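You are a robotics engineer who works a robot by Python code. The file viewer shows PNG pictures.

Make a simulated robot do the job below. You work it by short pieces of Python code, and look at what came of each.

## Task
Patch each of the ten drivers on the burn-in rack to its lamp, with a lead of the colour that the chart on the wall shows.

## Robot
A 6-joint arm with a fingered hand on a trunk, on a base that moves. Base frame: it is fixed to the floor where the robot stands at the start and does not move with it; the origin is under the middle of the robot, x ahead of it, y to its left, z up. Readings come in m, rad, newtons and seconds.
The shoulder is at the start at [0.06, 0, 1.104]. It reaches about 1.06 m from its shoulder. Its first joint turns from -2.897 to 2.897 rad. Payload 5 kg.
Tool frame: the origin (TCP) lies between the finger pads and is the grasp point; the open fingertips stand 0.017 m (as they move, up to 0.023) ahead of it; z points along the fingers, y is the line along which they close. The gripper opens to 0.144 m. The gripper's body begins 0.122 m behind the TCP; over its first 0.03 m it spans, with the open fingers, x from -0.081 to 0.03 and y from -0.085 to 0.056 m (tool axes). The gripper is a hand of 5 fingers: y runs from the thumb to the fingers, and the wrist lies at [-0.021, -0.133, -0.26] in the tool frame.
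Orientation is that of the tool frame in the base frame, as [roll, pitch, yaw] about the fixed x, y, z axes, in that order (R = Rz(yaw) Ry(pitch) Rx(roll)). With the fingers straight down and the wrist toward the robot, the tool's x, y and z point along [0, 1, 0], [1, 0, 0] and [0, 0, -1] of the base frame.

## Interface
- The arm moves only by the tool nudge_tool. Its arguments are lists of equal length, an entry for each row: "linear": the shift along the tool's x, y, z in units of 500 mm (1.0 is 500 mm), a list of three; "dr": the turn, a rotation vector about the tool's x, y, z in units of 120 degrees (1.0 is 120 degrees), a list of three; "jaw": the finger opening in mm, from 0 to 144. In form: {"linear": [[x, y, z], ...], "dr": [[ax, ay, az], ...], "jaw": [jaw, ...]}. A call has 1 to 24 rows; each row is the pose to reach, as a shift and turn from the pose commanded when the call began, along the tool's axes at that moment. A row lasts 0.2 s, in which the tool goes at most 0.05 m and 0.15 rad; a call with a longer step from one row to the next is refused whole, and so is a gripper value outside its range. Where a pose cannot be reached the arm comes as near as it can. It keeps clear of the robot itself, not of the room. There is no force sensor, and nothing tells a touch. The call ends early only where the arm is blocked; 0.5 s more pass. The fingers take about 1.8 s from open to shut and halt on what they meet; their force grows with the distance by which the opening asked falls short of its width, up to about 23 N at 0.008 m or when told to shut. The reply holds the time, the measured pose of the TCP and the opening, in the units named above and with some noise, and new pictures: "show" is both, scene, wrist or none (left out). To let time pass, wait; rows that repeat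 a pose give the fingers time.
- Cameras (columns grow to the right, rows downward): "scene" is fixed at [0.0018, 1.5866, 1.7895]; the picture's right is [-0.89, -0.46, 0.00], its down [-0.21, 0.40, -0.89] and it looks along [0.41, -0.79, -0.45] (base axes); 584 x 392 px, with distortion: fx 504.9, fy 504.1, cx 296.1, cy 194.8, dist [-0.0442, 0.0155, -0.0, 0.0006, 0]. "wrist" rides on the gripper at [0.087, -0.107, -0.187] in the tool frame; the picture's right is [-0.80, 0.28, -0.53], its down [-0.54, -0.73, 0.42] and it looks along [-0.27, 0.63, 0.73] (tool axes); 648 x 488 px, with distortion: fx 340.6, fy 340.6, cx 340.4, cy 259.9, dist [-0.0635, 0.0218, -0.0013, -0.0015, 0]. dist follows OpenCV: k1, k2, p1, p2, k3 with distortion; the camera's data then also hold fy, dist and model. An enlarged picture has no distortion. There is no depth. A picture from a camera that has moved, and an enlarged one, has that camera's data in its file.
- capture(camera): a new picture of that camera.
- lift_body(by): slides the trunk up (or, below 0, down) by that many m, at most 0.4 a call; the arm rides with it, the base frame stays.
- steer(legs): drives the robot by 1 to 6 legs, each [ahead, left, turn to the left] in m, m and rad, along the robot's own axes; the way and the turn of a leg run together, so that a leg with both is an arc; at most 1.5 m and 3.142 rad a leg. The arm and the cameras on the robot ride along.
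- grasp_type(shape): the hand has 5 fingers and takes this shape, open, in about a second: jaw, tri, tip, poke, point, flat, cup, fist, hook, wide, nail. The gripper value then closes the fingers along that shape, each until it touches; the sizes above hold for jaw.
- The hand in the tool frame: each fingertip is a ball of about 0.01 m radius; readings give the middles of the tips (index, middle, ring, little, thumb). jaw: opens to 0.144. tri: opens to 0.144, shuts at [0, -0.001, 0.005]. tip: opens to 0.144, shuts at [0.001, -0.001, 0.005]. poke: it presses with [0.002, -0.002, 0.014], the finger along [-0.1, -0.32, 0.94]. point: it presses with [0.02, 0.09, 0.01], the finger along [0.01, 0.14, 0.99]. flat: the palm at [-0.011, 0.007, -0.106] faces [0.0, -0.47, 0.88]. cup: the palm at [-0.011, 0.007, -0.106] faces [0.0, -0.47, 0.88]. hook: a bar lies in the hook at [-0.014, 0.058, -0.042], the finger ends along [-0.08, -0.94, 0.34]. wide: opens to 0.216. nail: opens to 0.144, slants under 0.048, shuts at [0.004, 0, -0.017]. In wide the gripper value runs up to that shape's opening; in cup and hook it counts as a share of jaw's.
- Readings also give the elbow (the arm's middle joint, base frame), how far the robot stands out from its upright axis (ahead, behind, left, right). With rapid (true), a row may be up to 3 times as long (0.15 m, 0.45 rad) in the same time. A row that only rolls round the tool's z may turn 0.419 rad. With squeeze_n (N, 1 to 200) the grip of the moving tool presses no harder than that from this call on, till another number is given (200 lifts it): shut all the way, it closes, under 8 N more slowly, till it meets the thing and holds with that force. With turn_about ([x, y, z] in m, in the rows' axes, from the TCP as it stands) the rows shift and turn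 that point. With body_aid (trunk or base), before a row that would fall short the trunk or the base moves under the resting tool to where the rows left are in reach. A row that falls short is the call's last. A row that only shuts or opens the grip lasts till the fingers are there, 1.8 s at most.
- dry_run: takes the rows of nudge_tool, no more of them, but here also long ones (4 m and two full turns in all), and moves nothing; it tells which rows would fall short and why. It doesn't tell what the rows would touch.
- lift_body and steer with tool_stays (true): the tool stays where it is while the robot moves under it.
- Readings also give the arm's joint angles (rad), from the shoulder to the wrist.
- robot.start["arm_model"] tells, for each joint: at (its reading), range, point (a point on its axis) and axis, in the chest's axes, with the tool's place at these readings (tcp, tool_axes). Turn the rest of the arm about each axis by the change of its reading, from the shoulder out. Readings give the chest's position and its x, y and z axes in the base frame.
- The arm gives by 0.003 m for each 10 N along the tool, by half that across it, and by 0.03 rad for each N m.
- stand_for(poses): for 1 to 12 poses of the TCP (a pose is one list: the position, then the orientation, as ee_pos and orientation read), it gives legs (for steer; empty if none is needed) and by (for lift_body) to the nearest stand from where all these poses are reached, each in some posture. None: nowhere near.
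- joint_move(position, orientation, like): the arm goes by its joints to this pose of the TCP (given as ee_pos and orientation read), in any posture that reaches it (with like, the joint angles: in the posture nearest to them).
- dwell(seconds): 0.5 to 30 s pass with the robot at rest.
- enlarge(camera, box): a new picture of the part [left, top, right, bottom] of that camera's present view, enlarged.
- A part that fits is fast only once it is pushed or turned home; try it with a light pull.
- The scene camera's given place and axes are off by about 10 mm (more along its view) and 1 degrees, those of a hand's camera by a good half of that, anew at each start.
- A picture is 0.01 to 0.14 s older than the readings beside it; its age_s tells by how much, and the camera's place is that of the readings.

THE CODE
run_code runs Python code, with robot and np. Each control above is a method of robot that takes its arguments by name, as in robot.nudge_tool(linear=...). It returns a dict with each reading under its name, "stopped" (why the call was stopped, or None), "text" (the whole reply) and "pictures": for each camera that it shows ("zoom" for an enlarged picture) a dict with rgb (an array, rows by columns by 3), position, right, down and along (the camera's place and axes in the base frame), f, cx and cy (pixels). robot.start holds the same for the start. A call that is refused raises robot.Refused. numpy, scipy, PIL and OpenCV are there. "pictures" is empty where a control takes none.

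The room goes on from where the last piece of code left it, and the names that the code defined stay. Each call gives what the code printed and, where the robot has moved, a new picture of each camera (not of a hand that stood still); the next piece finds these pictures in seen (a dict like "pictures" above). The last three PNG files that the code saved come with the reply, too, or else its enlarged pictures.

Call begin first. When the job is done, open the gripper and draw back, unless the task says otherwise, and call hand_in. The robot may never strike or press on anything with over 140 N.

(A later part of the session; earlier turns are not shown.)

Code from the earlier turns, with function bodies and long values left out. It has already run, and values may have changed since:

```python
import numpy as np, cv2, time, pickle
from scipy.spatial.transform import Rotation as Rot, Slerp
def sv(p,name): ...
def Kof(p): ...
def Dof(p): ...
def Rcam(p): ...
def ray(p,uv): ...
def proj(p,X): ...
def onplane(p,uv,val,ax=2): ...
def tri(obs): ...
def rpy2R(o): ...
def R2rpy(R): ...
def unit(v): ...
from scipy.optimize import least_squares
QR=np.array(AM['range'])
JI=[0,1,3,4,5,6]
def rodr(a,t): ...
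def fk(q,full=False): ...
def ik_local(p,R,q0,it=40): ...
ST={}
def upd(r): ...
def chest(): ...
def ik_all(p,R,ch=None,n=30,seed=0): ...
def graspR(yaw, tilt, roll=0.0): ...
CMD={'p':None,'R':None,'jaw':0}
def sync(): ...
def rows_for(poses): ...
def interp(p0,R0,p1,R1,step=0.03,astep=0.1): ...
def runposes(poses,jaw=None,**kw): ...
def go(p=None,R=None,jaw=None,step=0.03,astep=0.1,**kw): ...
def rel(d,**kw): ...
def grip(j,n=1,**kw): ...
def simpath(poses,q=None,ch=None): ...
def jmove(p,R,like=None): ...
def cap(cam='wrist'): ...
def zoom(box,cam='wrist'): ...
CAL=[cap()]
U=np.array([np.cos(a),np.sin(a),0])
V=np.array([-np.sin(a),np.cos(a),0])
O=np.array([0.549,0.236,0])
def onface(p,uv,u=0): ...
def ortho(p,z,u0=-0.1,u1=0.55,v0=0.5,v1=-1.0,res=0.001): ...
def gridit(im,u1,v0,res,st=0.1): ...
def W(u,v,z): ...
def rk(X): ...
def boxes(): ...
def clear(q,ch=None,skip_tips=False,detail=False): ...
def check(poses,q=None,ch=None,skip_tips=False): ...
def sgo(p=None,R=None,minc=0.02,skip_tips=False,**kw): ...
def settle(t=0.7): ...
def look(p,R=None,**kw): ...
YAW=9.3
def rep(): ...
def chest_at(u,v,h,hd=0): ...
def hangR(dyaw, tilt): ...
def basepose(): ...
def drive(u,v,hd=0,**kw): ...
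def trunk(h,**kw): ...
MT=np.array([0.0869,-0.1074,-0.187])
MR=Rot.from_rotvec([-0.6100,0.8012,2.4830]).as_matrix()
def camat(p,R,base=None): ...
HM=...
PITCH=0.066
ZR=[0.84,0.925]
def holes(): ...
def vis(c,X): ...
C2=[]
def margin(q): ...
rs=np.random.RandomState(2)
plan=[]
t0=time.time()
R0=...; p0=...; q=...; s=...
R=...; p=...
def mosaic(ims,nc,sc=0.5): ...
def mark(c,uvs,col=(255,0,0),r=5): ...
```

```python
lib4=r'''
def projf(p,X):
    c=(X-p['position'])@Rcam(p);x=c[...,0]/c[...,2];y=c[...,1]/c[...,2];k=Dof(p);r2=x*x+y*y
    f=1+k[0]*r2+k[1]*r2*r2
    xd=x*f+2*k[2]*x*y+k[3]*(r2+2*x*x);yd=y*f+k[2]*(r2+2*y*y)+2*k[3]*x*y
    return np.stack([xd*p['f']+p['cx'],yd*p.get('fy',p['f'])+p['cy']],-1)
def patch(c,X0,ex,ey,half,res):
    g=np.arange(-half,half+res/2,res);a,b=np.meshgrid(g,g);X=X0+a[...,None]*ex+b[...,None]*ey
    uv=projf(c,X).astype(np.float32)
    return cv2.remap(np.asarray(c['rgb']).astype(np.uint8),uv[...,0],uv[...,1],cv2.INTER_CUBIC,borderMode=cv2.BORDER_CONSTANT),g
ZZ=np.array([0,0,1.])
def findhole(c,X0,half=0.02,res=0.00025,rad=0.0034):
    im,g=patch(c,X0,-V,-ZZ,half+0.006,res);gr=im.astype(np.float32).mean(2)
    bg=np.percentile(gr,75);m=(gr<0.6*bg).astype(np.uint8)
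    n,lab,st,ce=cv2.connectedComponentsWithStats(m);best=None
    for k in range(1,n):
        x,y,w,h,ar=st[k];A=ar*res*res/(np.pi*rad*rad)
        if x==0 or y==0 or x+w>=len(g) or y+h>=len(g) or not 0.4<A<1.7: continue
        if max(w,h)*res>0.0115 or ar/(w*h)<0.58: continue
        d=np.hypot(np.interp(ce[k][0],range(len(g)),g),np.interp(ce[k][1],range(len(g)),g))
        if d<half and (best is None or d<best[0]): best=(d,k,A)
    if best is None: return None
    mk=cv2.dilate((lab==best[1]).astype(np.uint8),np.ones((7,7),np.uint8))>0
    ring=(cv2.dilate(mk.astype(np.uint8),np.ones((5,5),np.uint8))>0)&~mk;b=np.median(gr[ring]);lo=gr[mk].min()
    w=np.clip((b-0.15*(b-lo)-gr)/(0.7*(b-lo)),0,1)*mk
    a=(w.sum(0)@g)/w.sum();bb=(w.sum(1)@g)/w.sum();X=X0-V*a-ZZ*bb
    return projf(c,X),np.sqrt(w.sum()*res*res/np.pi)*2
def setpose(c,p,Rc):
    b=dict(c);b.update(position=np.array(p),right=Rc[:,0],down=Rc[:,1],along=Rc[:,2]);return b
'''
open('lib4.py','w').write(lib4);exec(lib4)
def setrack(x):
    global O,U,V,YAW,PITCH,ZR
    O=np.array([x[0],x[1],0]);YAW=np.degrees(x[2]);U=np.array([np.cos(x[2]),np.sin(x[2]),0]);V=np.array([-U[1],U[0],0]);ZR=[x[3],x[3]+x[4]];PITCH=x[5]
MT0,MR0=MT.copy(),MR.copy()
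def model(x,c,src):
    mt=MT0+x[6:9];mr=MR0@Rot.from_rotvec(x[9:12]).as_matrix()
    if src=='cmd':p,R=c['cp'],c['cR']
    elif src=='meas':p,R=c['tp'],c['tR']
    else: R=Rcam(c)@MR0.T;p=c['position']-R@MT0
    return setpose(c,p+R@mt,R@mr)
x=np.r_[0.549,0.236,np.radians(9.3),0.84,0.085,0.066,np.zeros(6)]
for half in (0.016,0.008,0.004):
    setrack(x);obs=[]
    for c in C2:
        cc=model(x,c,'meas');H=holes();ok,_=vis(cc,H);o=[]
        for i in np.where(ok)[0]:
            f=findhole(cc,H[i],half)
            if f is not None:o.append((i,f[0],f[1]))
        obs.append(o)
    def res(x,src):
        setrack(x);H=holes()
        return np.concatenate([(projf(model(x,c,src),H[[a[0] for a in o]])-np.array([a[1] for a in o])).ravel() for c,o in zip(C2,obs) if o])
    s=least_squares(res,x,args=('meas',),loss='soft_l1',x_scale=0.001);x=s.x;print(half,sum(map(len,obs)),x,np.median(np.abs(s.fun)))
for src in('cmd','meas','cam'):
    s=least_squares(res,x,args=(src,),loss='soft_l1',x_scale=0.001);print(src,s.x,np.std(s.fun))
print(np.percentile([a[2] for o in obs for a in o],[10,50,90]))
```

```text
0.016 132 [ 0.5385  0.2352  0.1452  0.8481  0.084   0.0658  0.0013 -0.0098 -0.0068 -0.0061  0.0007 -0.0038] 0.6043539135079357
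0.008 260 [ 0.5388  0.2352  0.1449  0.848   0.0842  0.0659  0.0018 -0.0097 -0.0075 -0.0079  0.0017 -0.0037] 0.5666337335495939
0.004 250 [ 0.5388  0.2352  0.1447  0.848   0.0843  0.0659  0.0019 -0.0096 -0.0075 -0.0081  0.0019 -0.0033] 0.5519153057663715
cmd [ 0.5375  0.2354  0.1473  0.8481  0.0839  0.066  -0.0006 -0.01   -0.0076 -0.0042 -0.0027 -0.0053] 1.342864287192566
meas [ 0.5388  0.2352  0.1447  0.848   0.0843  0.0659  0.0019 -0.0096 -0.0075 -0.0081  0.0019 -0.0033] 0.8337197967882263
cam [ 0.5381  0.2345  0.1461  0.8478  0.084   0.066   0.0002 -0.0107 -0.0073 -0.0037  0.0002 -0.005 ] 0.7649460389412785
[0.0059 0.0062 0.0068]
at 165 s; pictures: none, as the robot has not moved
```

```python
def avgpose(c):
    R2=Rcam(c)@MR0.T;p2=c['position']-R2@MT0
    R=Rot.from_matrix([c['tR'],R2]).mean().as_matrix()
    pc=(c['tp']+R@MT0+c['position'])/2
    return pc-R@MT0,R
def model(x,c,src):
    mt=MT0+x[6:9];mr=MR0@Rot.from_rotvec(x[9:12]).as_matrix()
    if src=='cmd':p,R=c['cp'],c['cR']
    elif src=='meas':p,R=c['tp'],c['tR']
    elif src=='avg':p,R=avgpose(c)
    else: R=Rcam(c)@MR0.T;p=c['position']-R@MT0
    return setpose(c,p+R@mt,R@mr)
s=least_squares(res,x,args=('avg',),loss='soft_l1',x_scale=0.001);x=s.x;print(x,np.std(s.fun));setrack(x);H=holes()
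mt=MT0+x[6:9];mr=MR0@Rot.from_rotvec(x[9:12]).as_matrix()
for c,o in zip(C2,obs):
    cc=model(x,c,'avg');X=H[[a[0] for a in o]];uv=np.array([a[1] for a in o])
    def f(d): return (projf(setpose(cc,cc['position']+d[:3],Rot.from_rotvec(d[3:]).as_matrix()@Rcam(cc)),X)-uv).ravel()
    s=least_squares(f,np.zeros(6),x_scale=0.001,loss='soft_l1',f_scale=0.3);d=s.x
    Rt=Rot.from_rotvec(d[3:]).as_matrix()@Rcam(cc)@mr.T;pt=cc['position']+d[:3]-Rt@mt
    print(len(o),round(np.std(s.fun),2),'pnp-cmd',((pt-c['cp'])*1e3).round(1),(Rot.from_matrix(Rt@c['cR'].T).as_rotvec()*1e3).round(1),'pnp-meas',((pt-c['tp'])*1e3).round(1),(Rot.from_matrix(Rt@c['tR'].T).as_rotvec()*1e3).round(1))
```

```text
[ 0.5386  0.2348  0.145   0.8478  0.0841  0.0659  0.0011 -0.01   -0.0074 -0.0062  0.001  -0.004 ] 0.5960578149191307
13 0.05 pnp-cmd [ 2.7 -1.4 -0.7] [-5.4 -1.  -0.1] pnp-meas [ 0.  -0.4  0.6] [-0.5 -3.  -0.9]
11 0.06 pnp-cmd [ 0.8 -0.7 -1.2] [-0.5  2.6 -1.6] pnp-meas [-0.1 -0.3 -0.7] [-0.8  0.1  1.1]
11 0.04 pnp-cmd [-2.7 -1.4 -2. ] [ 2.1 -0.9 -3. ] pnp-meas [ 0.4 -1.3 -0.3] [-0.8  0.5  0.6]
11 0.05 pnp-cmd [ 2.8  1.8 -0.3] [-1.1  3.1  0.7] pnp-meas [ 0.9 -0.1  0.6] [-1.4  1.2 -0.9]
9 0.05 pnp-cmd [ 0.3 -1.  -0.5] [-4.7 -0.8 -0.6] pnp-meas [ 0.2 -1.1 -0.1] [-3.1  0.9  0.7]
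8 0.05 pnp-cmd [ 1.6 -0.3  1.6] [-1.7  2.7 -1.3] pnp-meas [ 0.5 -1.1 -0.4] [-4.5  0.3  0.4]
10 0.06 pnp-cmd [-1.9 -1.7  4.6] [-1.1 -0.7 -4. ] pnp-meas [-0.3 -1.  -1.4] [ 1.7 -2.1 -0.1]
14 0.06 pnp-cmd [-0.7 -0.5  0.7] [0.9 1.1 1.8] pnp-meas [ 0.3 -0.2 -0.1] [-0.1  1.1 -2.5]
9 0.06 pnp-cmd [-0.2  0.   0.1] [ 2.  -2.6  0.5] pnp-meas [ 1.1 -1.6 -0.8] [ 3.4 -0.9  2.9]
9 0.05 pnp-cmd [ 0.1 -1.2  0.9] [-1.5 -3.2  2.1] pnp-meas [-1.7  0.4 -0.2] [ 2.1 -0.8 -2. ]
6 0.05 pnp-cmd [-0.8  0.5  0.4] [ 0.8 -2.2 -2. ] pnp-meas [-1.1  0.2 -0.7] [-0.2 -0.6  1.5]
9 0.06 pnp-cmd [ 0.3 -0.2 -0.6] [ 1.1 -2.9 -1.2] pnp-meas [-0.1 -1.2  0. ] [ 1.8 -2.8 -0.2]
8 0.04 pnp-cmd [-0.9 -0.  -0.7] [-3.5 -1.4 -1.8] pnp-meas [ 0.2  0.3 -0.8] [-3.  -2.3 -0.6]
11 0.06 pnp-cmd [-0.6 -0.8 -0.5] [ 1.2 -4.3 -0.6] pnp-meas [ 0.1 -0.9 -0.4] [ 0.4 -1.7 -1.3]
6 0.04 pnp-cmd [ 1.7  1.8 -1. ] [ 2.2 -1.9  2.6] pnp-meas [-1.1 -1.  -0.3] [-0.8  1.5  1.3]
10 0.08 pnp-cmd [ 0.2 -1.  -0.9] [ 2.6  2.4 -0.2] pnp-meas [-0.  -0.7 -1.2] [-0.9 -1.6 -0.9]
8 0.05 pnp-cmd [0.3 0.  0.2] [ 1.2  1.5 -2.1] pnp-meas [-1.   0.1  0.3] [ 1.9 -1.4 -1.6]
14 0.05 pnp-cmd [ 0.3  0.  -0.4] [1.2 0.9 3.1] pnp-meas [-0.2 -0.1 -0.8] [-2.  -0.2  0.2]
10 0.04 pnp-cmd [-1.2 -0.2 -2.2] [ 0.7 -2.4 -2.3] pnp-meas [-1.3  0.8 -0.6] [-1.5 -2.2 -2.6]
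7 0.05 pnp-cmd [-0.6 -1.6  0.7] [-2.5 -1.2  5.3] pnp-meas [0.8 0.5 1.6] [-1.1 -2.2  0.5]
9 0.05 pnp-cmd [ 0.1 -0.1  0.3] [-5.3  0.5 -3.4] pnp-meas [ 1.1  0.2 -0.1] [-0.1 -2.6 -0.9]
10 0.05 pnp-cmd [-0.6 -1.3 -1. ] [-0.7 -4.7 -5.4] pnp-meas [-0.1 -1.2  0.6] [-1.9 -1.9 -1.7]
9 0.06 pnp-cmd [-0.8 -0.3 -0.8] [ 1.4  2.6 -4.4] pnp-meas [-1.2 -1.  -0.8] [ 1.3 -0.4 -2.1]
12 0.08 pnp-cmd [-0.3 -1.4 -0.1] [ 1.4 -2.2 -3.1] pnp-meas [-0.   0.8  1. ] [ 0.5  1.1 -0.7]
9 0.03 pnp-cmd [ 0.4 -1.5  0.6] [-1.6 -3.5 -0.4] pnp-meas [-0.5 -0.3 -0.3] [-0.7 -0.8  1.1]
7 0.04 pnp-cmd [ 0.6 -1.1 -0.8] [-2.3 -1.  -4.2] pnp-meas [ 0.3 -0.6 -1.3] [-4.7 -0.8 -1.5]
at 165 s; pictures: none, as the robot has not moved
```

```python
def res2(y):
    x=np.r_[y[:4],0.084,0.066,y[4:]];return res(x,'avg')
s=least_squares(res2,np.r_[x[:4],x[6:]],loss='soft_l1',x_scale=0.001);y=s.x;x=np.r_[y[:4],0.084,0.066,y[4:]];setrack(x);print(x,YAW)
MT=MT0+x[6:9];MR=MR0@Rot.from_rotvec(x[9:12]).as_matrix();XCAL=x.copy()
_cap=cap;_zoom=zoom
def corr(c):
    p,R=avgpose(c);b=setpose(c,p+R@MT,R@MR);b['ap']=p;b['aR']=R;return b
def wcap(): return corr(_cap('wrist'))
def wzoom(box): return corr(_zoom(box,'wrist'))
def zoomat(X,sz=108,c=None):
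    c=c or wcap();uv=projf(c,np.array(X));w=sz;h=sz*488/648
    l=np.clip(uv[0]-w/2,0,648-w);t=np.clip(uv[1]-h/2,0,488-h);return wzoom([l,t,l+w,t+h])
def look(p,R=None,**kw):
    sgo(p,R,**kw);settle();return wcap()
c=corr(C2[15])
for n,uv in dict(bin1=(60,372),bin2=(150,310),stool=(150,265),leg=(248,283)).items(): print(n,rk(onplane(c,uv,0.0)))
sv(C2[15],'a.png');sv(C2[22],'b.png')
c=corr(C2[1])
print('bottom corner',rk(onface(c,(185,168))))
pickle.dump(dict(XCAL=XCAL,MT=MT,MR=MR,MT0=MT0,MR0=MR0),open('cal.pkl','wb'))
```

```text
[ 0.5386  0.2351  0.1451  0.8479  0.084   0.066   0.0009 -0.0102 -0.0075 -0.0058  0.0008 -0.0041] 8.312536680486078
bin1 [-0.6885  0.8787  0.    ]
bin2 [-0.2942  0.7289  0.    ]
stool [-0.1402  0.9243  0.    ]
leg [0.0143 0.4107 0.    ]
bottom corner [0.     0.0545 0.8025]
at 165 s; pictures: a.png, b.png
```

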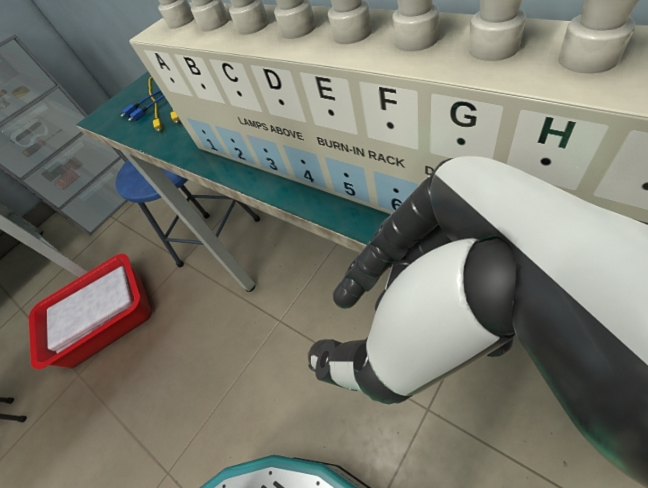

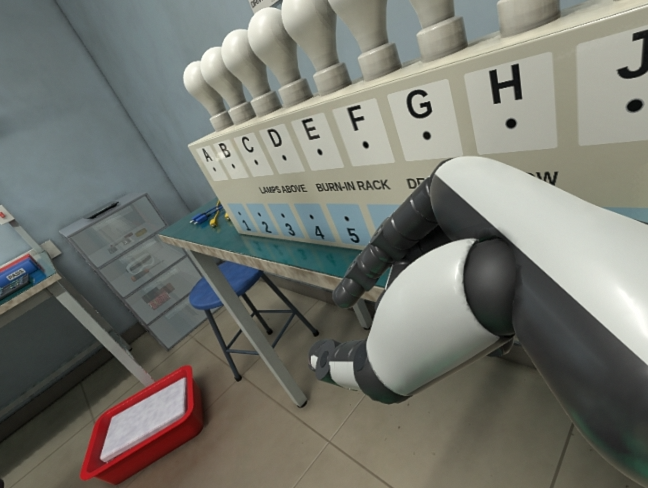

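```python
ZT=0.80
def boxes():
    return dict(table=([-0.052,-1.4,ZT-0.07],[0.5,0.45,ZT]),rack=([0,-0.65,ZT],[0.115,0.056,0.98]),bulbs=([0.025,-0.63,0.97],[0.09,0.035,1.092]),
      wall=([0.49,-3,0],[1,3,3]),green=([0.13,-0.68,ZT],[0.31,-0.50,0.96]),card=([0.2,-1.1,ZT],[0.5,-0.70,1.08]),pcb=([0.25,-0.17,ZT],[0.3,-0.1,ZT+0.025]),
      legL=([-0.02,0.38,0],[0.04,0.44,ZT]),trays=([-0.03,-1.3,ZT],[0.25,-0.95,ZT+0.04]))
sgo(W(-0.13,-0.3,1.0),graspR(YAW+20,25));print(ST['q'])
trunk(1.15);print(drive(-0.46,0.15));print(rk(ST['p']),ST['q'])
c=look(W(0.15,0.16,1.0),graspR(YAW+10,15))
sv(gridit(ortho(c,0.807,v0=0.5,v1=-0.2),0.55,0.5,0.001),'a.png')
```

```text
[-0.4   -0.419  0.     2.044 -1.145  1.464  1.518]
(array([-0.4569,  0.152 ]), np.float64(-0.5776064462199635))
[0.052  0.1802 1.2779] [-0.401 -0.419  0.     2.032 -1.148  1.477  1.508]
at 179 s; pictures: scene, wrist, a.png
```

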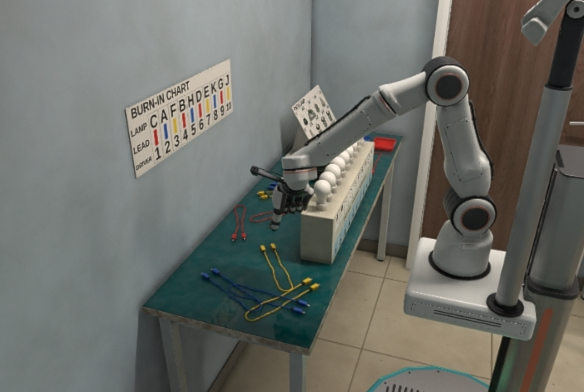

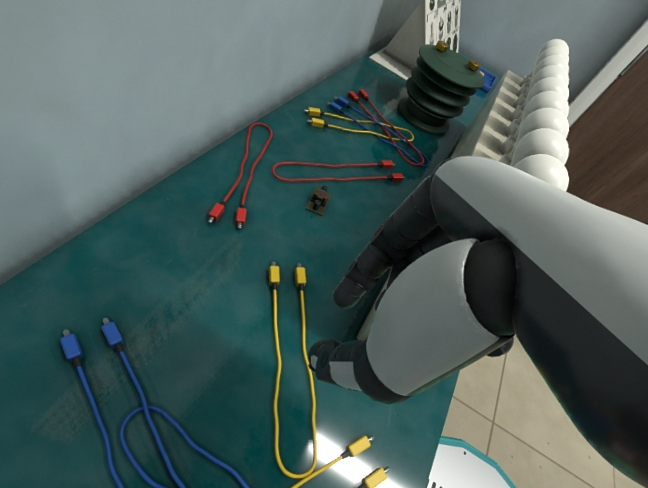

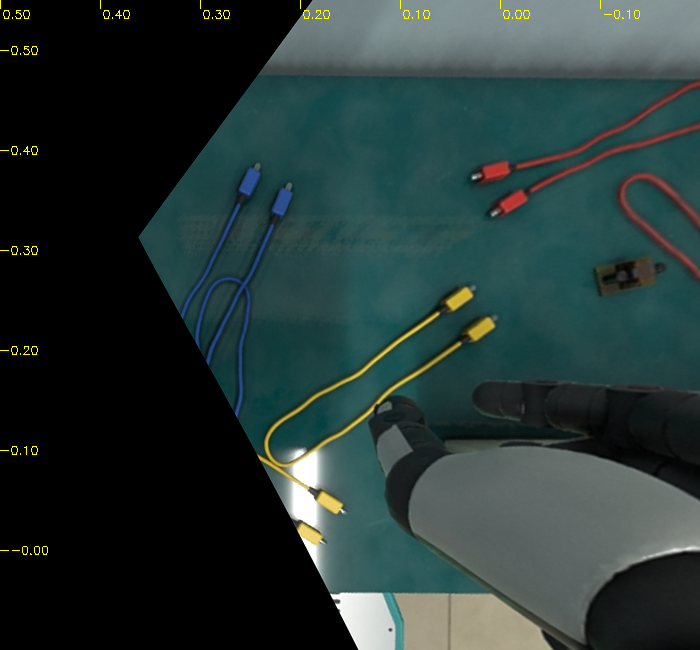

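```python
P=W(0.252,0.043,0.807);PV=[]
for p,R in [(W(0.22,0.07,0.89),graspR(YAW+10,20)),(W(0.20,0.06,0.89),graspR(YAW+60,10)),(W(0.20,0.1,0.89),graspR(YAW+20,40)),(W(0.22,0.09,0.87),graspR(YAW-30,30)),(W(0.22,0.07,0.86),graspR(YAW-55,33))]:
    try:
        c=look(p,R);z=zoomat(P,108,c);PV.append(z);print(ST['q'])
    except AssertionError as e: print(e)
sv(mosaic(PV,3,0.8),'a.png')
```

```text
{'q': array([-0.073 ,  0.5141,  0.    ,  1.9898, -1.4643,  0.7356,  2.4581]), 'err': 0.0, 'jump': 0.06, 'margin': 0.5, 'clear': (-0.0095, 'rack', 10)}
{'q': array([ 0.1737,  0.4209,  0.    ,  2.0937, -2.0874,  0.088 ,  2.4172]), 'err': 0.0, 'jump': 0.29, 'margin': 0.4, 'clear': (-0.0381, 'bulbs', 42)}
{'q': array([-0.1221,  0.3336,  0.    ,  2.2886, -1.9913,  0.6345,  3.002 ]), 'err': 0.0294, 'jump': 0.27, 'margin': 0.0, 'clear': (-0.0234, 'rack', 10)}
{'q': array([-0.2384,  0.7605,  0.    ,  1.6834, -1.2883,  1.2932,  2.7537]), 'err': 0.0, 'jump': 0.1, 'margin': 0.25, 'clear': (0.0196, 'rack', 11)}
[-0.206  0.962  0.     1.344 -1.216  1.677  2.749]
at 183 s; pictures: scene, wrist, a.png
```

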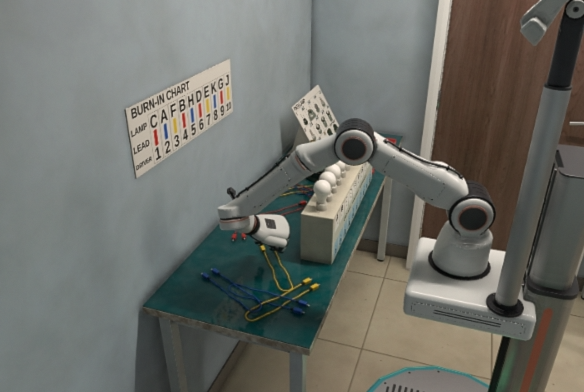

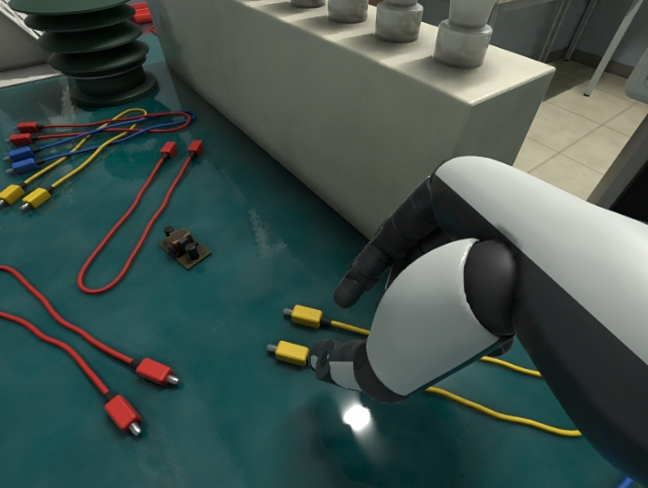

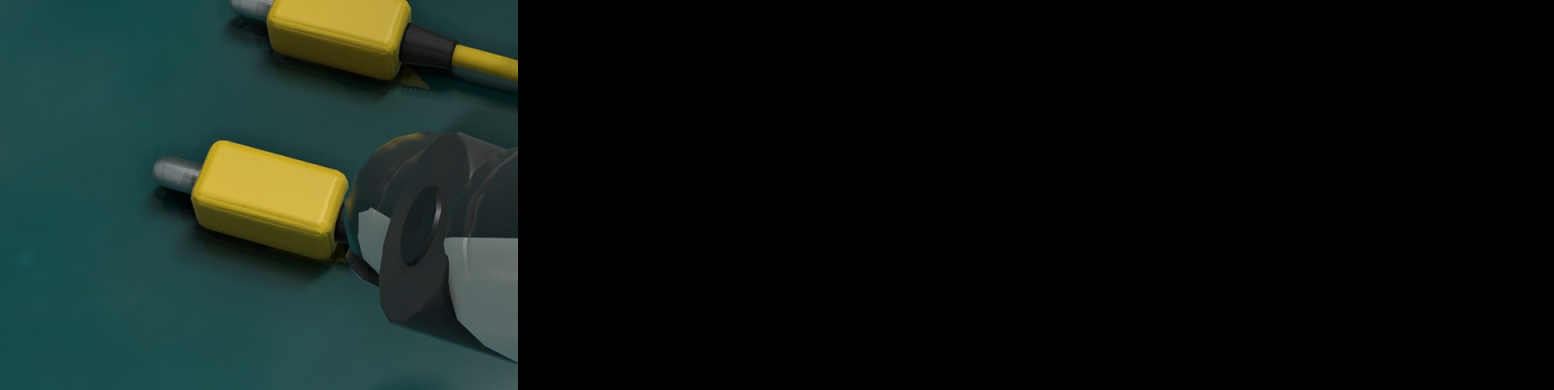

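```python
PV=[zoomat(P+np.array([0,0,0]),108)]
def viewpose(X,R,dist,uv=(230,300)):
    d=unit([(uv[0]-340.4)/340.6,(uv[1]-259.9)/340.6,1]);cp=X-R@MR@d*dist;return cp-R@MT
rs=np.random.RandomState(3);t0=time.time();dirs=[unit(P-PV[0]['position'])]
sgo(W(0.24,0.12,0.95))
while len(PV)<8 and time.time()-t0<120:
    R=graspR(YAW+rs.uniform(-90,130),rs.uniform(-20,60),rs.uniform(-30,30));p=viewpose(P,R,rs.uniform(0.27,0.36),(rs.uniform(100,280),rs.uniform(120,380)))
    d=unit(P-(p+R@MT))
    if max(d@e for e in dirs)>np.cos(np.radians(22)) or d[2]>-0.4: continue
    s=check(interp(CMD['p'],CMD['R'],p,R,0.02,0.07))
    if s['err']<1e-3 and s['jump']<0.3 and s['margin']>0.1 and s['clear'][0]>0.025 and s['q'][5]>0.3:
        c=look(p,R);PV.append(zoomat(P,108,c));dirs.append(d)
sv(mosaic(PV,3,0.8),'a.png');print(np.array(dirs))
```

```text
[[-0.1    -0.4266 -0.8989]
 [-0.3944 -0.128  -0.91  ]
 [ 0.141  -0.7104 -0.6895]
 [-0.3402 -0.6806 -0.6489]
 [ 0.2101 -0.0509 -0.9764]
 [-0.079   0.3782 -0.9223]
 [ 0.3147  0.4735 -0.8227]]
at 206 s; pictures: scene, wrist, a.png
```

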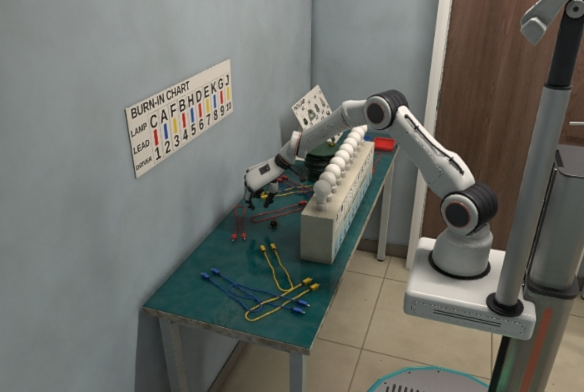

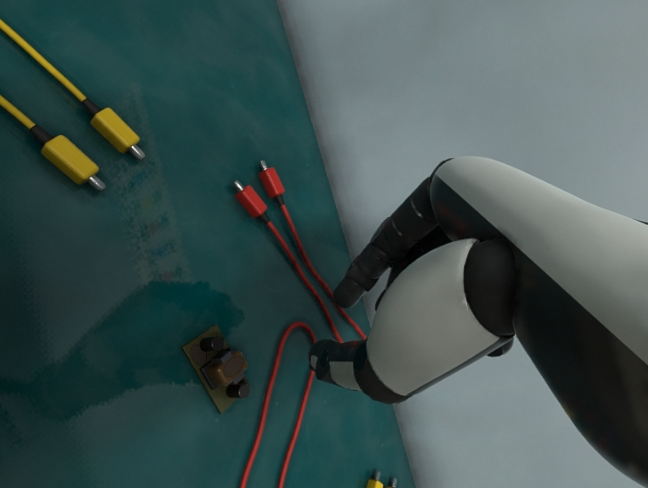

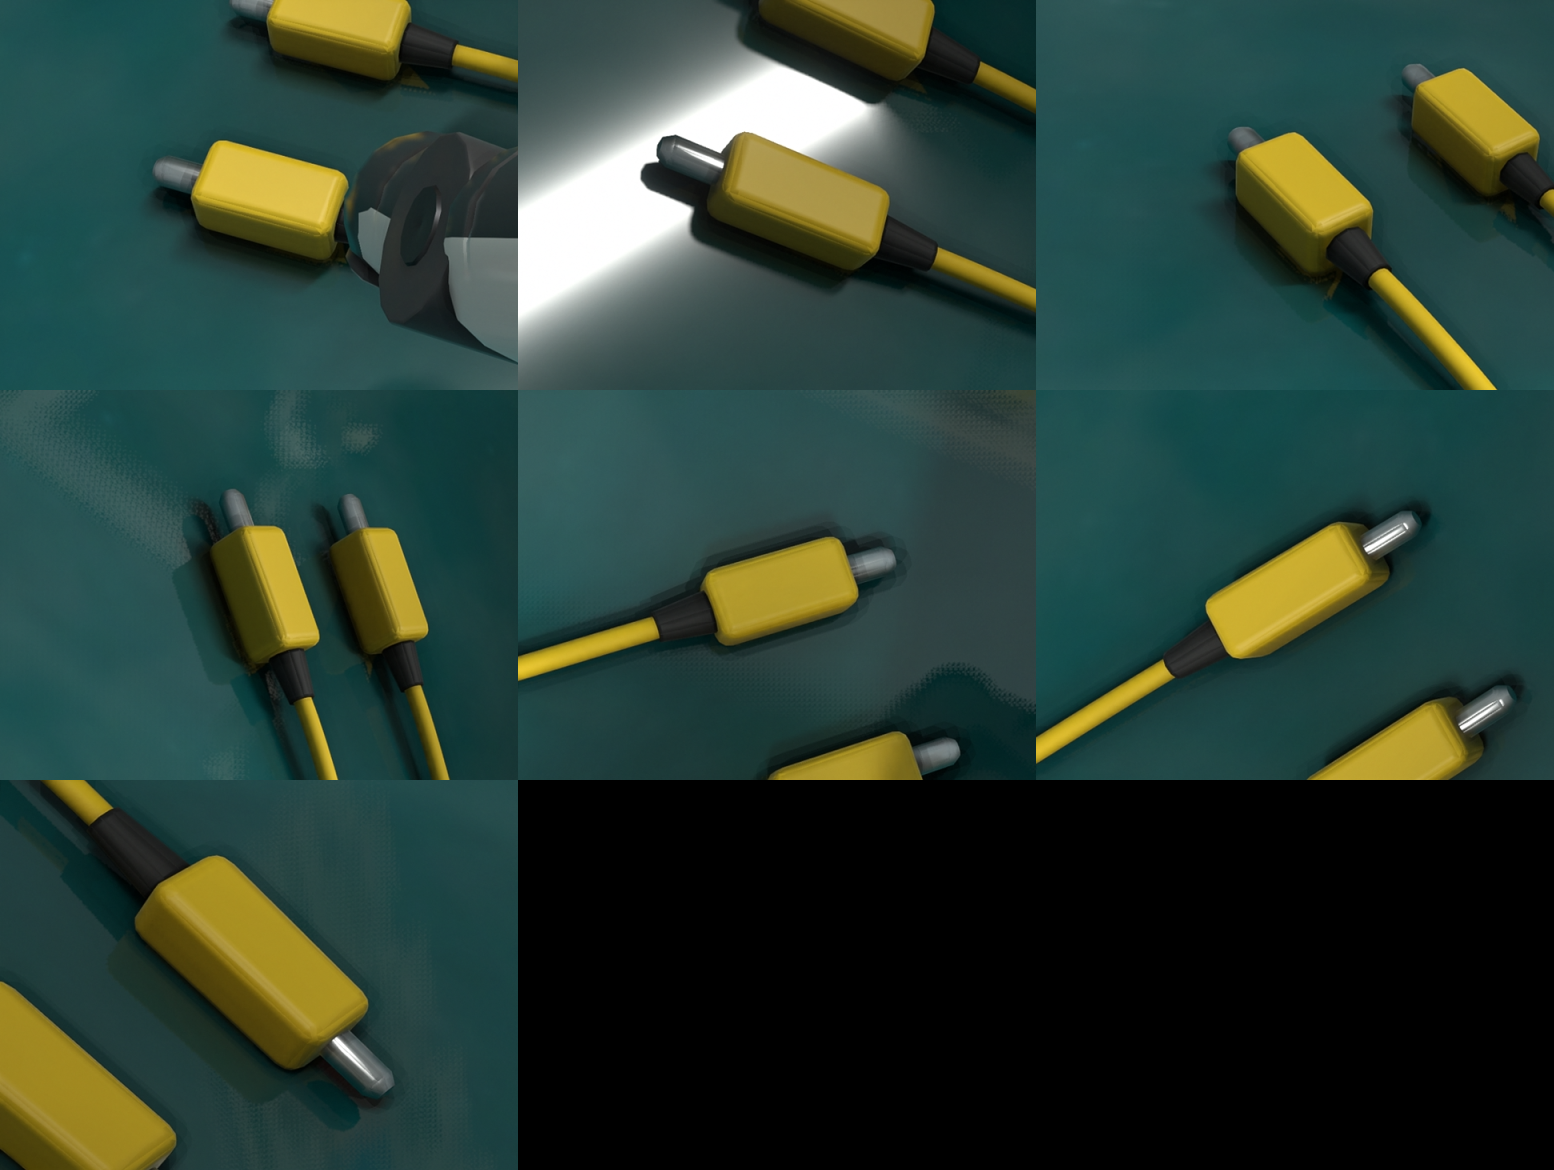

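```python
lib5=r'''
from scipy import ndimage as ndi
def cscore(rgb,col):
    a=np.asarray(rgb).astype(np.float32);R,G,B=a[...,0],a[...,1],a[...,2]
    if col=='y': return np.minimum(R,G)-B
    if col=='r': return R-np.maximum(G,B)
    return B-np.maximum(G,R)
def cmask(rgb,col):
    s=cscore(rgb,col);a=np.asarray(rgb).astype(np.float32).max(2)
    return (s>dict(y=22,r=20,b=14)[col])&(s>a*dict(y=0.3,r=0.3,b=0.22)[col])
def body_contour(z,col,seed_uv,openpx=0):
    m=cmask(z['rgb'],col).astype(np.uint8)
    m=cv2.morphologyEx(m,cv2.MORPH_OPEN,np.ones((3,3),np.uint8))
    n,lab,st,ce=cv2.connectedComponentsWithStats(m)
    ks=[k for k in range(1,n) if st[k,4]>150]
    if not ks: return None
    k=min(ks,key=lambda k:np.linalg.norm(ce[k]-seed_uv)-0.5*np.sqrt(st[k,4]))
    m=ndi.binary_fill_holes(lab==k).astype(np.uint8)
    cs=max(cv2.findContours(m,cv2.RETR_EXTERNAL,cv2.CHAIN_APPROX_NONE)[0],key=len)[:,0].astype(float)
    sm=ndi.gaussian_filter1d(cs,2.0,axis=0,mode='wrap');t=np.roll(sm,-2,0)-np.roll(sm,2,0);t/=np.linalg.norm(t,axis=1)[:,None]+1e-9
    nrm=np.c_[-t[:,1],t[:,0]]
    if np.mean(((sm-sm.mean(0))*nrm).sum(1))<0:nrm=-nrm
    s=cscore(z['rgb'],col);d=np.arange(-4,4.01,0.25);pp=sm[:,None]+nrm[:,None]*d[None,:,None]
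    pr=ndi.map_coordinates(s,[pp[...,1],pp[...,0]],order=1,mode='nearest');g=np.clip(-np.gradient(pr,axis=1),0,None)**2
    off=(g*d).sum(1)/(g.sum(1)+1e-9);pts=sm+nrm*off[:,None]
    h,w=m.shape;ok=(sm[:,0]>4)&(sm[:,1]>4)&(sm[:,0]<w-5)&(sm[:,1]<h-5)
    return pts[ok],nrm[ok],m
def rays(z,uv):
    n=cv2.undistortPoints(np.array(uv,float)[:,None],Kof(z),Dof(z))[:,0];d=np.c_[n,np.ones(len(n))]@Rcam(z).T
    return d/np.linalg.norm(d,axis=1)[:,None]
def boxdist(o,d,hs,r):
    # signed distance of lines (o,d in plug frame) to the rounded box
    h=np.array(hs)-r;best=np.full(len(d),9.);sup=np.full(len(d),-9.)
    for ax in range(3):
        a,b=(ax+1)%3,(ax+2)%3;e=np.eye(3)[ax]
        n=np.cross(d,e);n/=np.linalg.norm(n,axis=1)[:,None]+1e-12
        sup=np.maximum(sup,np.abs(n@o)-np.abs(n)@h)
        for sa in(-1,1):
            for sb in(-1,1):
                c=np.zeros(3);c[a]=sa*h[a];c[b]=sb*h[b];w=c-o
                wp=w-d*(d@w)[:,None];ep=e-d*d[:,ax][:,None]
                t=np.clip(-(wp*ep).sum(1)/((ep*ep).sum(1)+1e-12),-h[ax],h[ax])
                best=np.minimum(best,np.linalg.norm(wp+ep*t[:,None],axis=1))
    return np.where(sup<0,sup,best)-r
'''
open('lib5.py','w').write(lib5);exec(lib5)
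CT=[body_contour(z,'y',projf(z,P)) for z in PV];RY=[rays(z,c[0][::3]) for z,c in zip(PV,CT)]
def f(y):
    Rp=Rot.from_euler('xyz',y[3:6]).as_matrix();out=[]
    for k,(z,d) in enumerate(zip(PV,RY)):
        o=z['position']+y[10+3*k:13+3*k]
        out.append(boxdist(Rp.T@(o-y[:3]),d@Rp,y[6:9]/2,y[9])*1e4)
    out.append(y[10:]/0.0008*1.0)
    return np.concatenate(out)
y0=np.r_[P,0,0,np.radians(YAW-55),0.026,0.015,0.014,0.002,np.zeros(3*len(PV))]
s=least_squares(f,y0,x_scale=0.001,loss='soft_l1');s=least_squares(f,s.x,x_scale=0.001,loss='cauchy',f_scale=1.5);y=s.x
print(rk(y[:3]),np.degrees(y[3:6]),y[6:10]*1e3,np.median(np.abs(s.fun)));print(y[10:].reshape(-1,3)*1e3)
YF=y.copy()
```

```text
[0.2823 0.0788 1.0715] [ -0.3078   0.1625 -45.4281] [0.0396 0.0211 0.0175 0.0027] 0.0028494491008556016
[[  -4.5422  -85.632     0.2501]
 [ -92.4656   -0.0435   -5.1394]
 [  69.827  -184.2924   47.6282]
 [ -94.8412 -200.4732   35.6761]
 [  88.3844   24.705   -28.8307]
 [   0.2921  166.7631  -46.9053]
 [ 112.4314  170.8265   38.6562]]
at 206 s; pictures: none, as the robot has not moved
```

```python
def rob(r,s=1.): return np.sign(r)*s*np.sqrt(np.log1p((r/s)**2))
def f(y,sc):
    Rp=Rot.from_euler('xyz',y[3:6]).as_matrix();out=[]
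    for k,(z,d) in enumerate(zip(PV,RY)):
        o=z['position']+y[10+3*k:13+3*k]
        out.append(0.3*rob(boxdist(Rp.T@(o-y[:3]),d@Rp,y[6:9]/2,y[9])*1e4,sc))
    out.append(y[10:]/0.0007)
    return np.concatenate(out)
y=y0
for sc in(20,3,1): s=least_squares(f,y,args=(sc,),x_scale=0.001);y=s.x;print(rk(y[:3]),np.degrees(y[3:6]),y[6:10]*1e3,np.median(np.abs(s.fun))/3)
print(y[10:].reshape(-1,3)*1e3);YF=y.copy()
PVc=[setpose(z,z['position']+y[10+3*k:13+3*k],Rcam(z)) for k,z in enumerate(PV)]
Rp=Rot.from_euler('xyz',y[3:6]).as_matrix();ims=[]
for k in (4,5,6,1):
    z=PVc[k];d=unit(y[:3]-z['position']);ey=unit(np.cross(d,Rp[:,0]))
    im,g=patch(z,y[:3],Rp[:,0],ey,0.028,0.00007);im=im[250:550].copy()
    for mm in range(-27,28):
        xx=int(round((mm*1e-3+0.028)/0.00007));cv2.line(im,(xx,0),(xx,14 if mm%5==0 else 6),(255,255,255),1)
        if mm%5==0: cv2.putText(im,str(mm),(xx-8,28),0,0.4,(255,255,255),1)
    ims.append(np.clip(im*1.4,0,255))
sv(mosaic(ims,2,1),'a.png')
```

```text
[0.2508 0.0442 0.8082] [  0.0773   0.1129 -45.4769] [24.6738 12.8749 11.4564  1.6996] 0.056546594460332854
[0.2508 0.0443 0.8072] [  0.1551   0.109  -45.4832] [25.3027 12.9286 12.147   2.1156] 0.03818487853421571
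[0.2507 0.0442 0.807 ] [  0.3079   0.1622 -45.4994] [25.691  13.0135 12.4314  2.4156] 0.03008645199837293
[[-0.1092 -1.0672  0.1621]
 [ 1.2436 -0.7522 -0.0371]
 [ 0.0782 -0.6231  0.5228]
 [ 0.2363  0.3906 -0.3776]
 [-0.7786  1.1517 -0.1653]
 [-0.2071  1.2189  0.5129]
 [-0.4615 -0.3172 -0.6173]]
at 206 s; pictures: a.png
```

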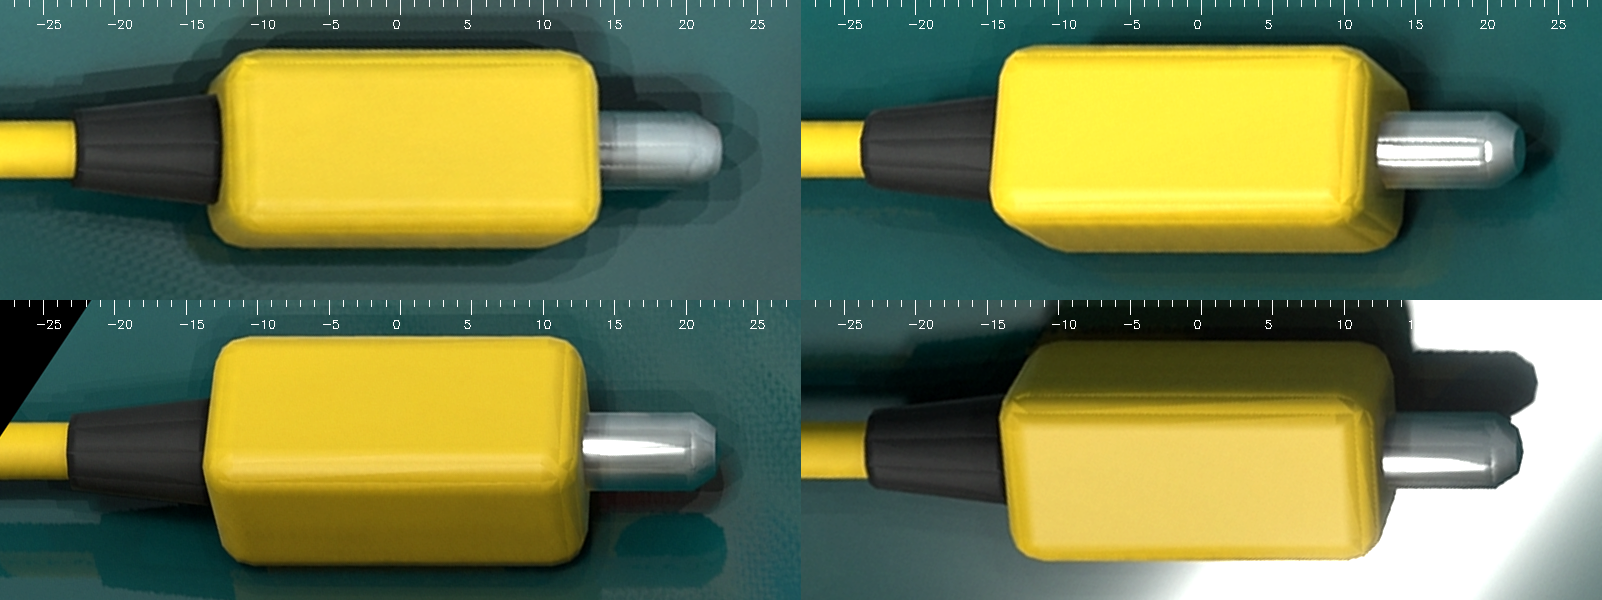

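```python
def f2(yy,sc):
    y=np.r_[yy[:8],yy[7],yy[8:]];return f(y,sc)
s=least_squares(f2,np.r_[YF[:8],YF[9:]],args=(1,),x_scale=0.001);print(rk(s.x[:3]),s.x[6:9]*1e3,s.cost,0.5*np.sum(f(YF,1)**2))
HSZ=np.array([0.0129,0.00645,0.00635]);RB=0.0024;ZP=0.8068
def fit_table(z,col,P0,yaw0,zc=None):
    zc=ZP if zc is None else zc
    ct=body_contour(z,col,projf(z,P0));d=rays(z,ct[0][::2])
    P1=onplane(z,ct[0].mean(0),zc)
    def f(y,sc):
        Rp=Rot.from_euler('z',y[2]).as_matrix();return rob(boxdist(Rp.T@(z['position']-[y[0],y[1],zc]),d@Rp,HSZ,RB)*1e4,sc)
    y=np.r_[P1[:2],np.radians(yaw0)]
    for sc in(15,3,1.5): s=least_squares(f,y,args=(sc,),x_scale=[.001,.001,.05]);y=s.x
    return np.array([y[0],y[1],zc]),np.degrees(y[2]),np.mean(np.abs(s.fun)<1.5)
def plugpts():
    h=HSZ-RB;return np.array([[a*h[0],b*h[1],c*h[2]] for a in(-1,1) for b in(-1,1) for c in(-1,1)])
SPH=np.array([unit(v) for v in np.random.RandomState(0).randn(400,3)])
def circ(x,r,n=48): t=np.linspace(0,2*np.pi,n,endpoint=False);return np.c_[np.full(n,x),r*np.cos(t),r*np.sin(t)]
PINP=np.vstack([circ(0.013,0.00275),circ(0.0203,0.00275),circ(0.0219,0.00165)]);BOOTP=np.vstack([circ(-0.013,0.004),circ(-0.023,0.0028)])
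BODYP=(plugpts()[:,None]+RB*SPH[None]).reshape(-1,3)
def drawplug(im,z,P,Rp,col=(0,255,0)):
    im=np.ascontiguousarray(np.asarray(im).astype(np.uint8)).copy()
    for pts in(BODYP,PINP,BOOTP):
        uv=projf(z,P+pts@Rp.T);h=cv2.convexHull((uv*8).astype(np.int32));cv2.polylines(im,[h],True,col,1,cv2.LINE_AA,3)
    return im
def Rz(a): return Rot.from_euler('z',a,degrees=True).as_matrix()
def tips():
    t=np.array(ST['fingertips']);return t[0],t[4]
TILT=33
P=YF[:3].copy();yw=-45.5;Rg=graspR(yw,TILT)
print(check(interp(CMD['p'],CMD['R'],W(0.26,0.1,0.95),graspR(YAW,20),0.02,0.07)))
sgo(W(0.26,0.12,0.95),graspR(YAW,20))
sgo(P+[0,0,0.07],Rg,jaw=24)
c=look(P+[0,0,0.035],Rg,minc=0.01);z=zoomat(P,130,c)
print(tips(),ST['finger_gap'])
P1,y1,q=fit_table(z,'y',P,yw);print(rk(P1),y1,q)
sv(drawplug(z['rgb'],z,P1,Rz(y1)),'a.png')
s=cap('scene');uv=projf(s,ST['p']+[0,0,0.03]);sv(zoom([uv[0]-49,uv[1]-33,uv[0]+49,uv[1]+33],'scene'),'b.png')
```

```text
[0.2508 0.0442 0.807 ] [25.7651 12.9261  2.5915] 54.103874650503684 49.81532668404803
{'q': array([ 0.284 ,  0.6118,  0.    ,  1.7871,  2.8623,  0.1308, -3.002 ]), 'err': 0.029, 'jump': 0.39, 'margin': 0.0, 'clear': (-0.0036, 'bulbs', 36)}
Traceback (most recent call last):
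  File "code27", line 31, in <module>
    sgo(W(0.26,0.12,0.95),graspR(YAW,20))
    ~~~^^^^^^^^^^^^^^^^^^^^^^^^^^^^^^^^^^
AssertionError: {'q': array([ 0.2713,  0.6074,  0.    ,  1.7945,  2.8623,  0.1312, -3.002 ]), 'err': 0.0275, 'jump': 0.39, 'margin': 0.0, 'clear': (-0.0035, 'bulbs', 36)}
at 206 s; pictures: none, as the robot has not moved
```

```python
lib6=r'''
def jdet(q):
    p,R,pts,axs=fk(q,True);J=np.vstack([np.cross(axs,p-pts).T,0.3*axs.T]);return np.linalg.det(J)*1e3
def jseg(qa,qb,d=0.06):
    n=max(1,int(np.ceil(np.abs(qb-qa).max()/d)));return [qa+(qb-qa)*k/n for k in range(1,n+1)]
def qpose(q,ch=None):
    c,C=ch or chest();p,R=fk(q);return c+C@p,C@R
def segok(qa,qb,minc,sg,extra=None):
    for q in jseg(qa,qb,0.08):
        if jdet(q)*sg<0.25 or clear(q)[0]<minc or q[1]<min(-0.35,qa[1]-0.01): return False
        if extra and not extra(q): return False
    return True
def goalq(p,R,ch=None,n=12):
    s=[q for q in ik_all(p,R,ch,n=n) if q[5]>0];s.sort(key=lambda q:-margin(q));return s
def jplan(qg,minc=0.03,extra=None,seed=0,tmax=40):
    q0=ST['q'].copy();sg=np.sign(jdet(qg));minc=min(minc,clear(q0)[0]-0.003,clear(qg)[0]-0.003)
    if segok(q0,qg,minc,sg,extra): return [q0,qg]
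    rs=np.random.RandomState(seed);t0=time.time();best=None;k=0
    while time.time()-t0<tmax and k<4:
        qm=(q0+qg)/2+rs.randn(7)*0.3*np.array([.6,1,0,1,1,1,1]);qm=np.clip(qm,QR[:,0]+0.15,QR[:,1]-0.15);qm[2]=0
        if clear(qm)[0]>minc and segok(q0,qm,minc,sg,extra) and segok(qm,qg,minc,sg,extra):
            L=np.linalg.norm(qm-q0)+np.linalg.norm(qg-qm);k+=1
            if best is None or L<best[0]:best=(L,qm)
    assert best,'no path'
    return [q0,best[1],qg]
def resample(poses,step,astep,ease=0):
    P=np.array([CMD['p']]+[p for p,R in poses]);Rs=Rot.from_matrix([CMD['R']]+[R for p,R in poses])
    ds=np.maximum(np.linalg.norm(np.diff(P,axis=0),axis=1)/step,(Rs[:-1].inv()*Rs[1:]).magnitude()/astep)+1e-6;s=np.r_[0,np.cumsum(ds)]
    if ease:
        n=int(np.ceil(s[-1]))+ease;w=np.minimum(1,np.minimum(np.arange(1,n+1),np.arange(n,0,-1))/(ease+1.));t=np.cumsum(w)/w.sum()*s[-1]
    else: n=int(np.ceil(s[-1]));t=np.linspace(0,s[-1],n+1)[1:]
    t=np.clip(t,0,s[-1]);sl=Slerp(s,Rs)
    return [(np.array([np.interp(a,s,P[:,i]) for i in range(3)]),sl(a).as_matrix()) for a in t]
def jgo(p,R,jaw=None,minc=0.03,step=0.035,astep=0.12,extra=None,ease=0,qg=None):
    p=np.array(p,float)
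    if qg is None:
        s=goalq(p,R);assert s,'no ik';qg=s[0]
    path=jplan(qg,minc,extra);poses=[qpose(q) for a,b in zip(path,path[1:]) for q in jseg(a,b,0.04)];poses[-1]=(p,R)
    return runposes(resample(poses,step,astep,ease),jaw)
'''
open('lib6.py','w').write(lib6);exec(lib6)
print(ST['q'],jdet(ST['q']),[(q,jdet(q)) for q in goalq(P+[0,0,0.07],Rg)])
sgo(CMD['p']+[0,0,0.05]) if False else None
jgo(P+[0,0,0.07],Rg,jaw=24)
c=look(P+[0,0,0.035],Rg,minc=0.01);z=zoomat(P,130,c)
print(tips(),ST['finger_gap'],ST['q'])
P1,y1,q=fit_table(z,'y',P,yw);print(rk(P1),y1,q)
sv(drawplug(z['rgb'],z,P1,Rz(y1)),'a.png')
s=cap('scene');uv=projf(s,ST['p']+[0,0,0.03]);sv(zoom([uv[0]-49,uv[1]-33,uv[0]+49,uv[1]+33],'scene'),'b.png')
```

```text
[ 0.469  0.864  0.     1.34   0.785  0.654 -2.154] 1.0607568433877803 [(array([-0.1626,  0.9875,  0.    ,  1.2487, -1.2554,  1.6999,  2.6558]), np.float64(1.687965405191714))]
(array([0.0013, 0.0221, 0.0056]), array([ 0.0006, -0.0228,  0.004 ])) 0.0231 [-0.161  1.044  0.     1.237 -1.237  1.651  2.705]
[0.2547 0.0392 0.8068] -39.91130767985528 0.23684210526315788
at 215 s; pictures: scene, wrist, a.png, b.png
```

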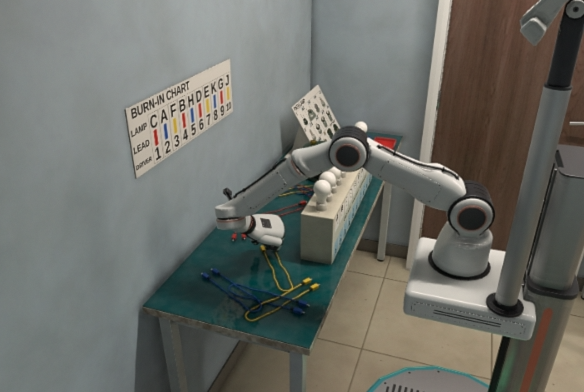

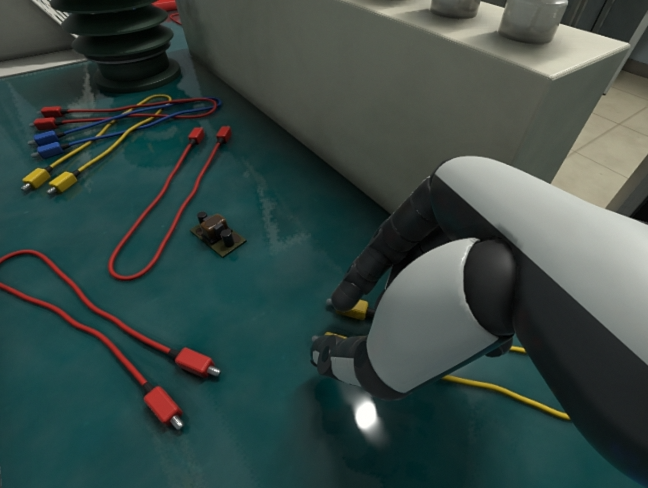

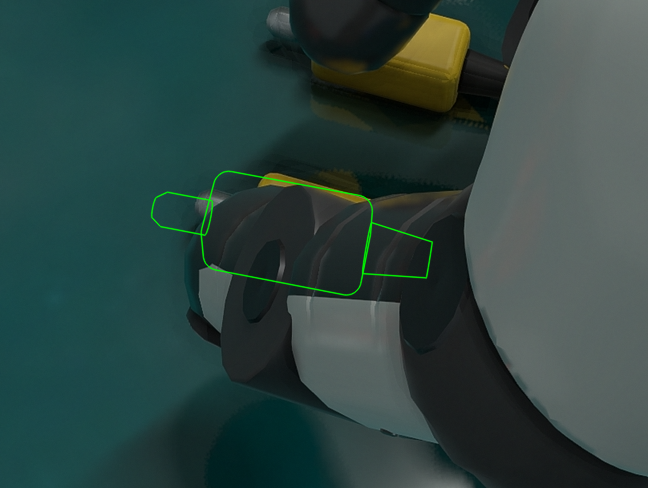

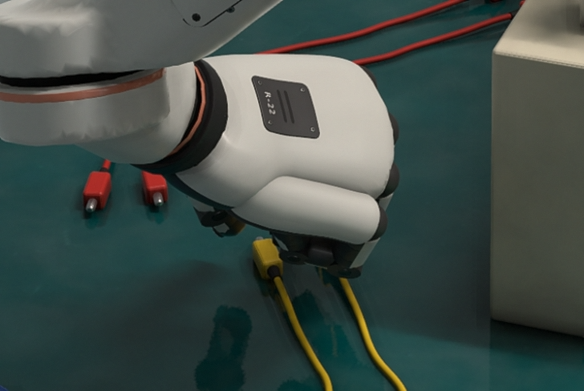

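```python
def szoom(X,w=98):
    s=_cap('scene');uv=projf(s,np.array(X))+SOFF;h=w*392/584;return _zoom([uv[0]-w/2,uv[1]-h/2,uv[0]+w/2,uv[1]+h/2],'scene')
SOFF=np.array([0,0])
TM=np.array([0.001,0,0.0048])
def servo(pt,R=None,n=2,tol=0.0008,step=0.01):
    # bring the averaged measured pose to pt
    for k in range(n):
        settle(0.5);c=wcap();e=pt-c['ap']
        if np.linalg.norm(e)<tol:break
        go(CMD['p']+e*0.8,R,step=step)
    return e
pin=Rz(yw)[:,0];lat=Rg[:,1]
G=np.r_[P[:2],0.812]-0.002*pin-Rg@TM-0.002*lat
go(G+[0,0,0.014],Rg,step=0.01);print(servo(G+[0,0,0.014]))
settle();z1=zoomat(P,130);s1=szoom(P+[-0.03,0.03,0.01])
go(CMD['p']+[0,0,-0.009],step=0.004);settle();z2=zoomat(P,130);s2=szoom(P+[-0.03,0.03,0.01])
print(z2['ap']-G,tips())
sv(mosaic([drawplug(z1['rgb'],z1,P,Rz(yw)),s1,drawplug(z2['rgb'],z2,P,Rz(yw)),s2],2,1),'a.png')
```

```text
[-0.0012 -0.001   0.0006]
[-0.0012  0.001   0.0053] (array([0.0013, 0.0221, 0.0056]), array([ 0.0006, -0.0228,  0.004 ]))
at 221 s; pictures: scene, wrist, a.png
```

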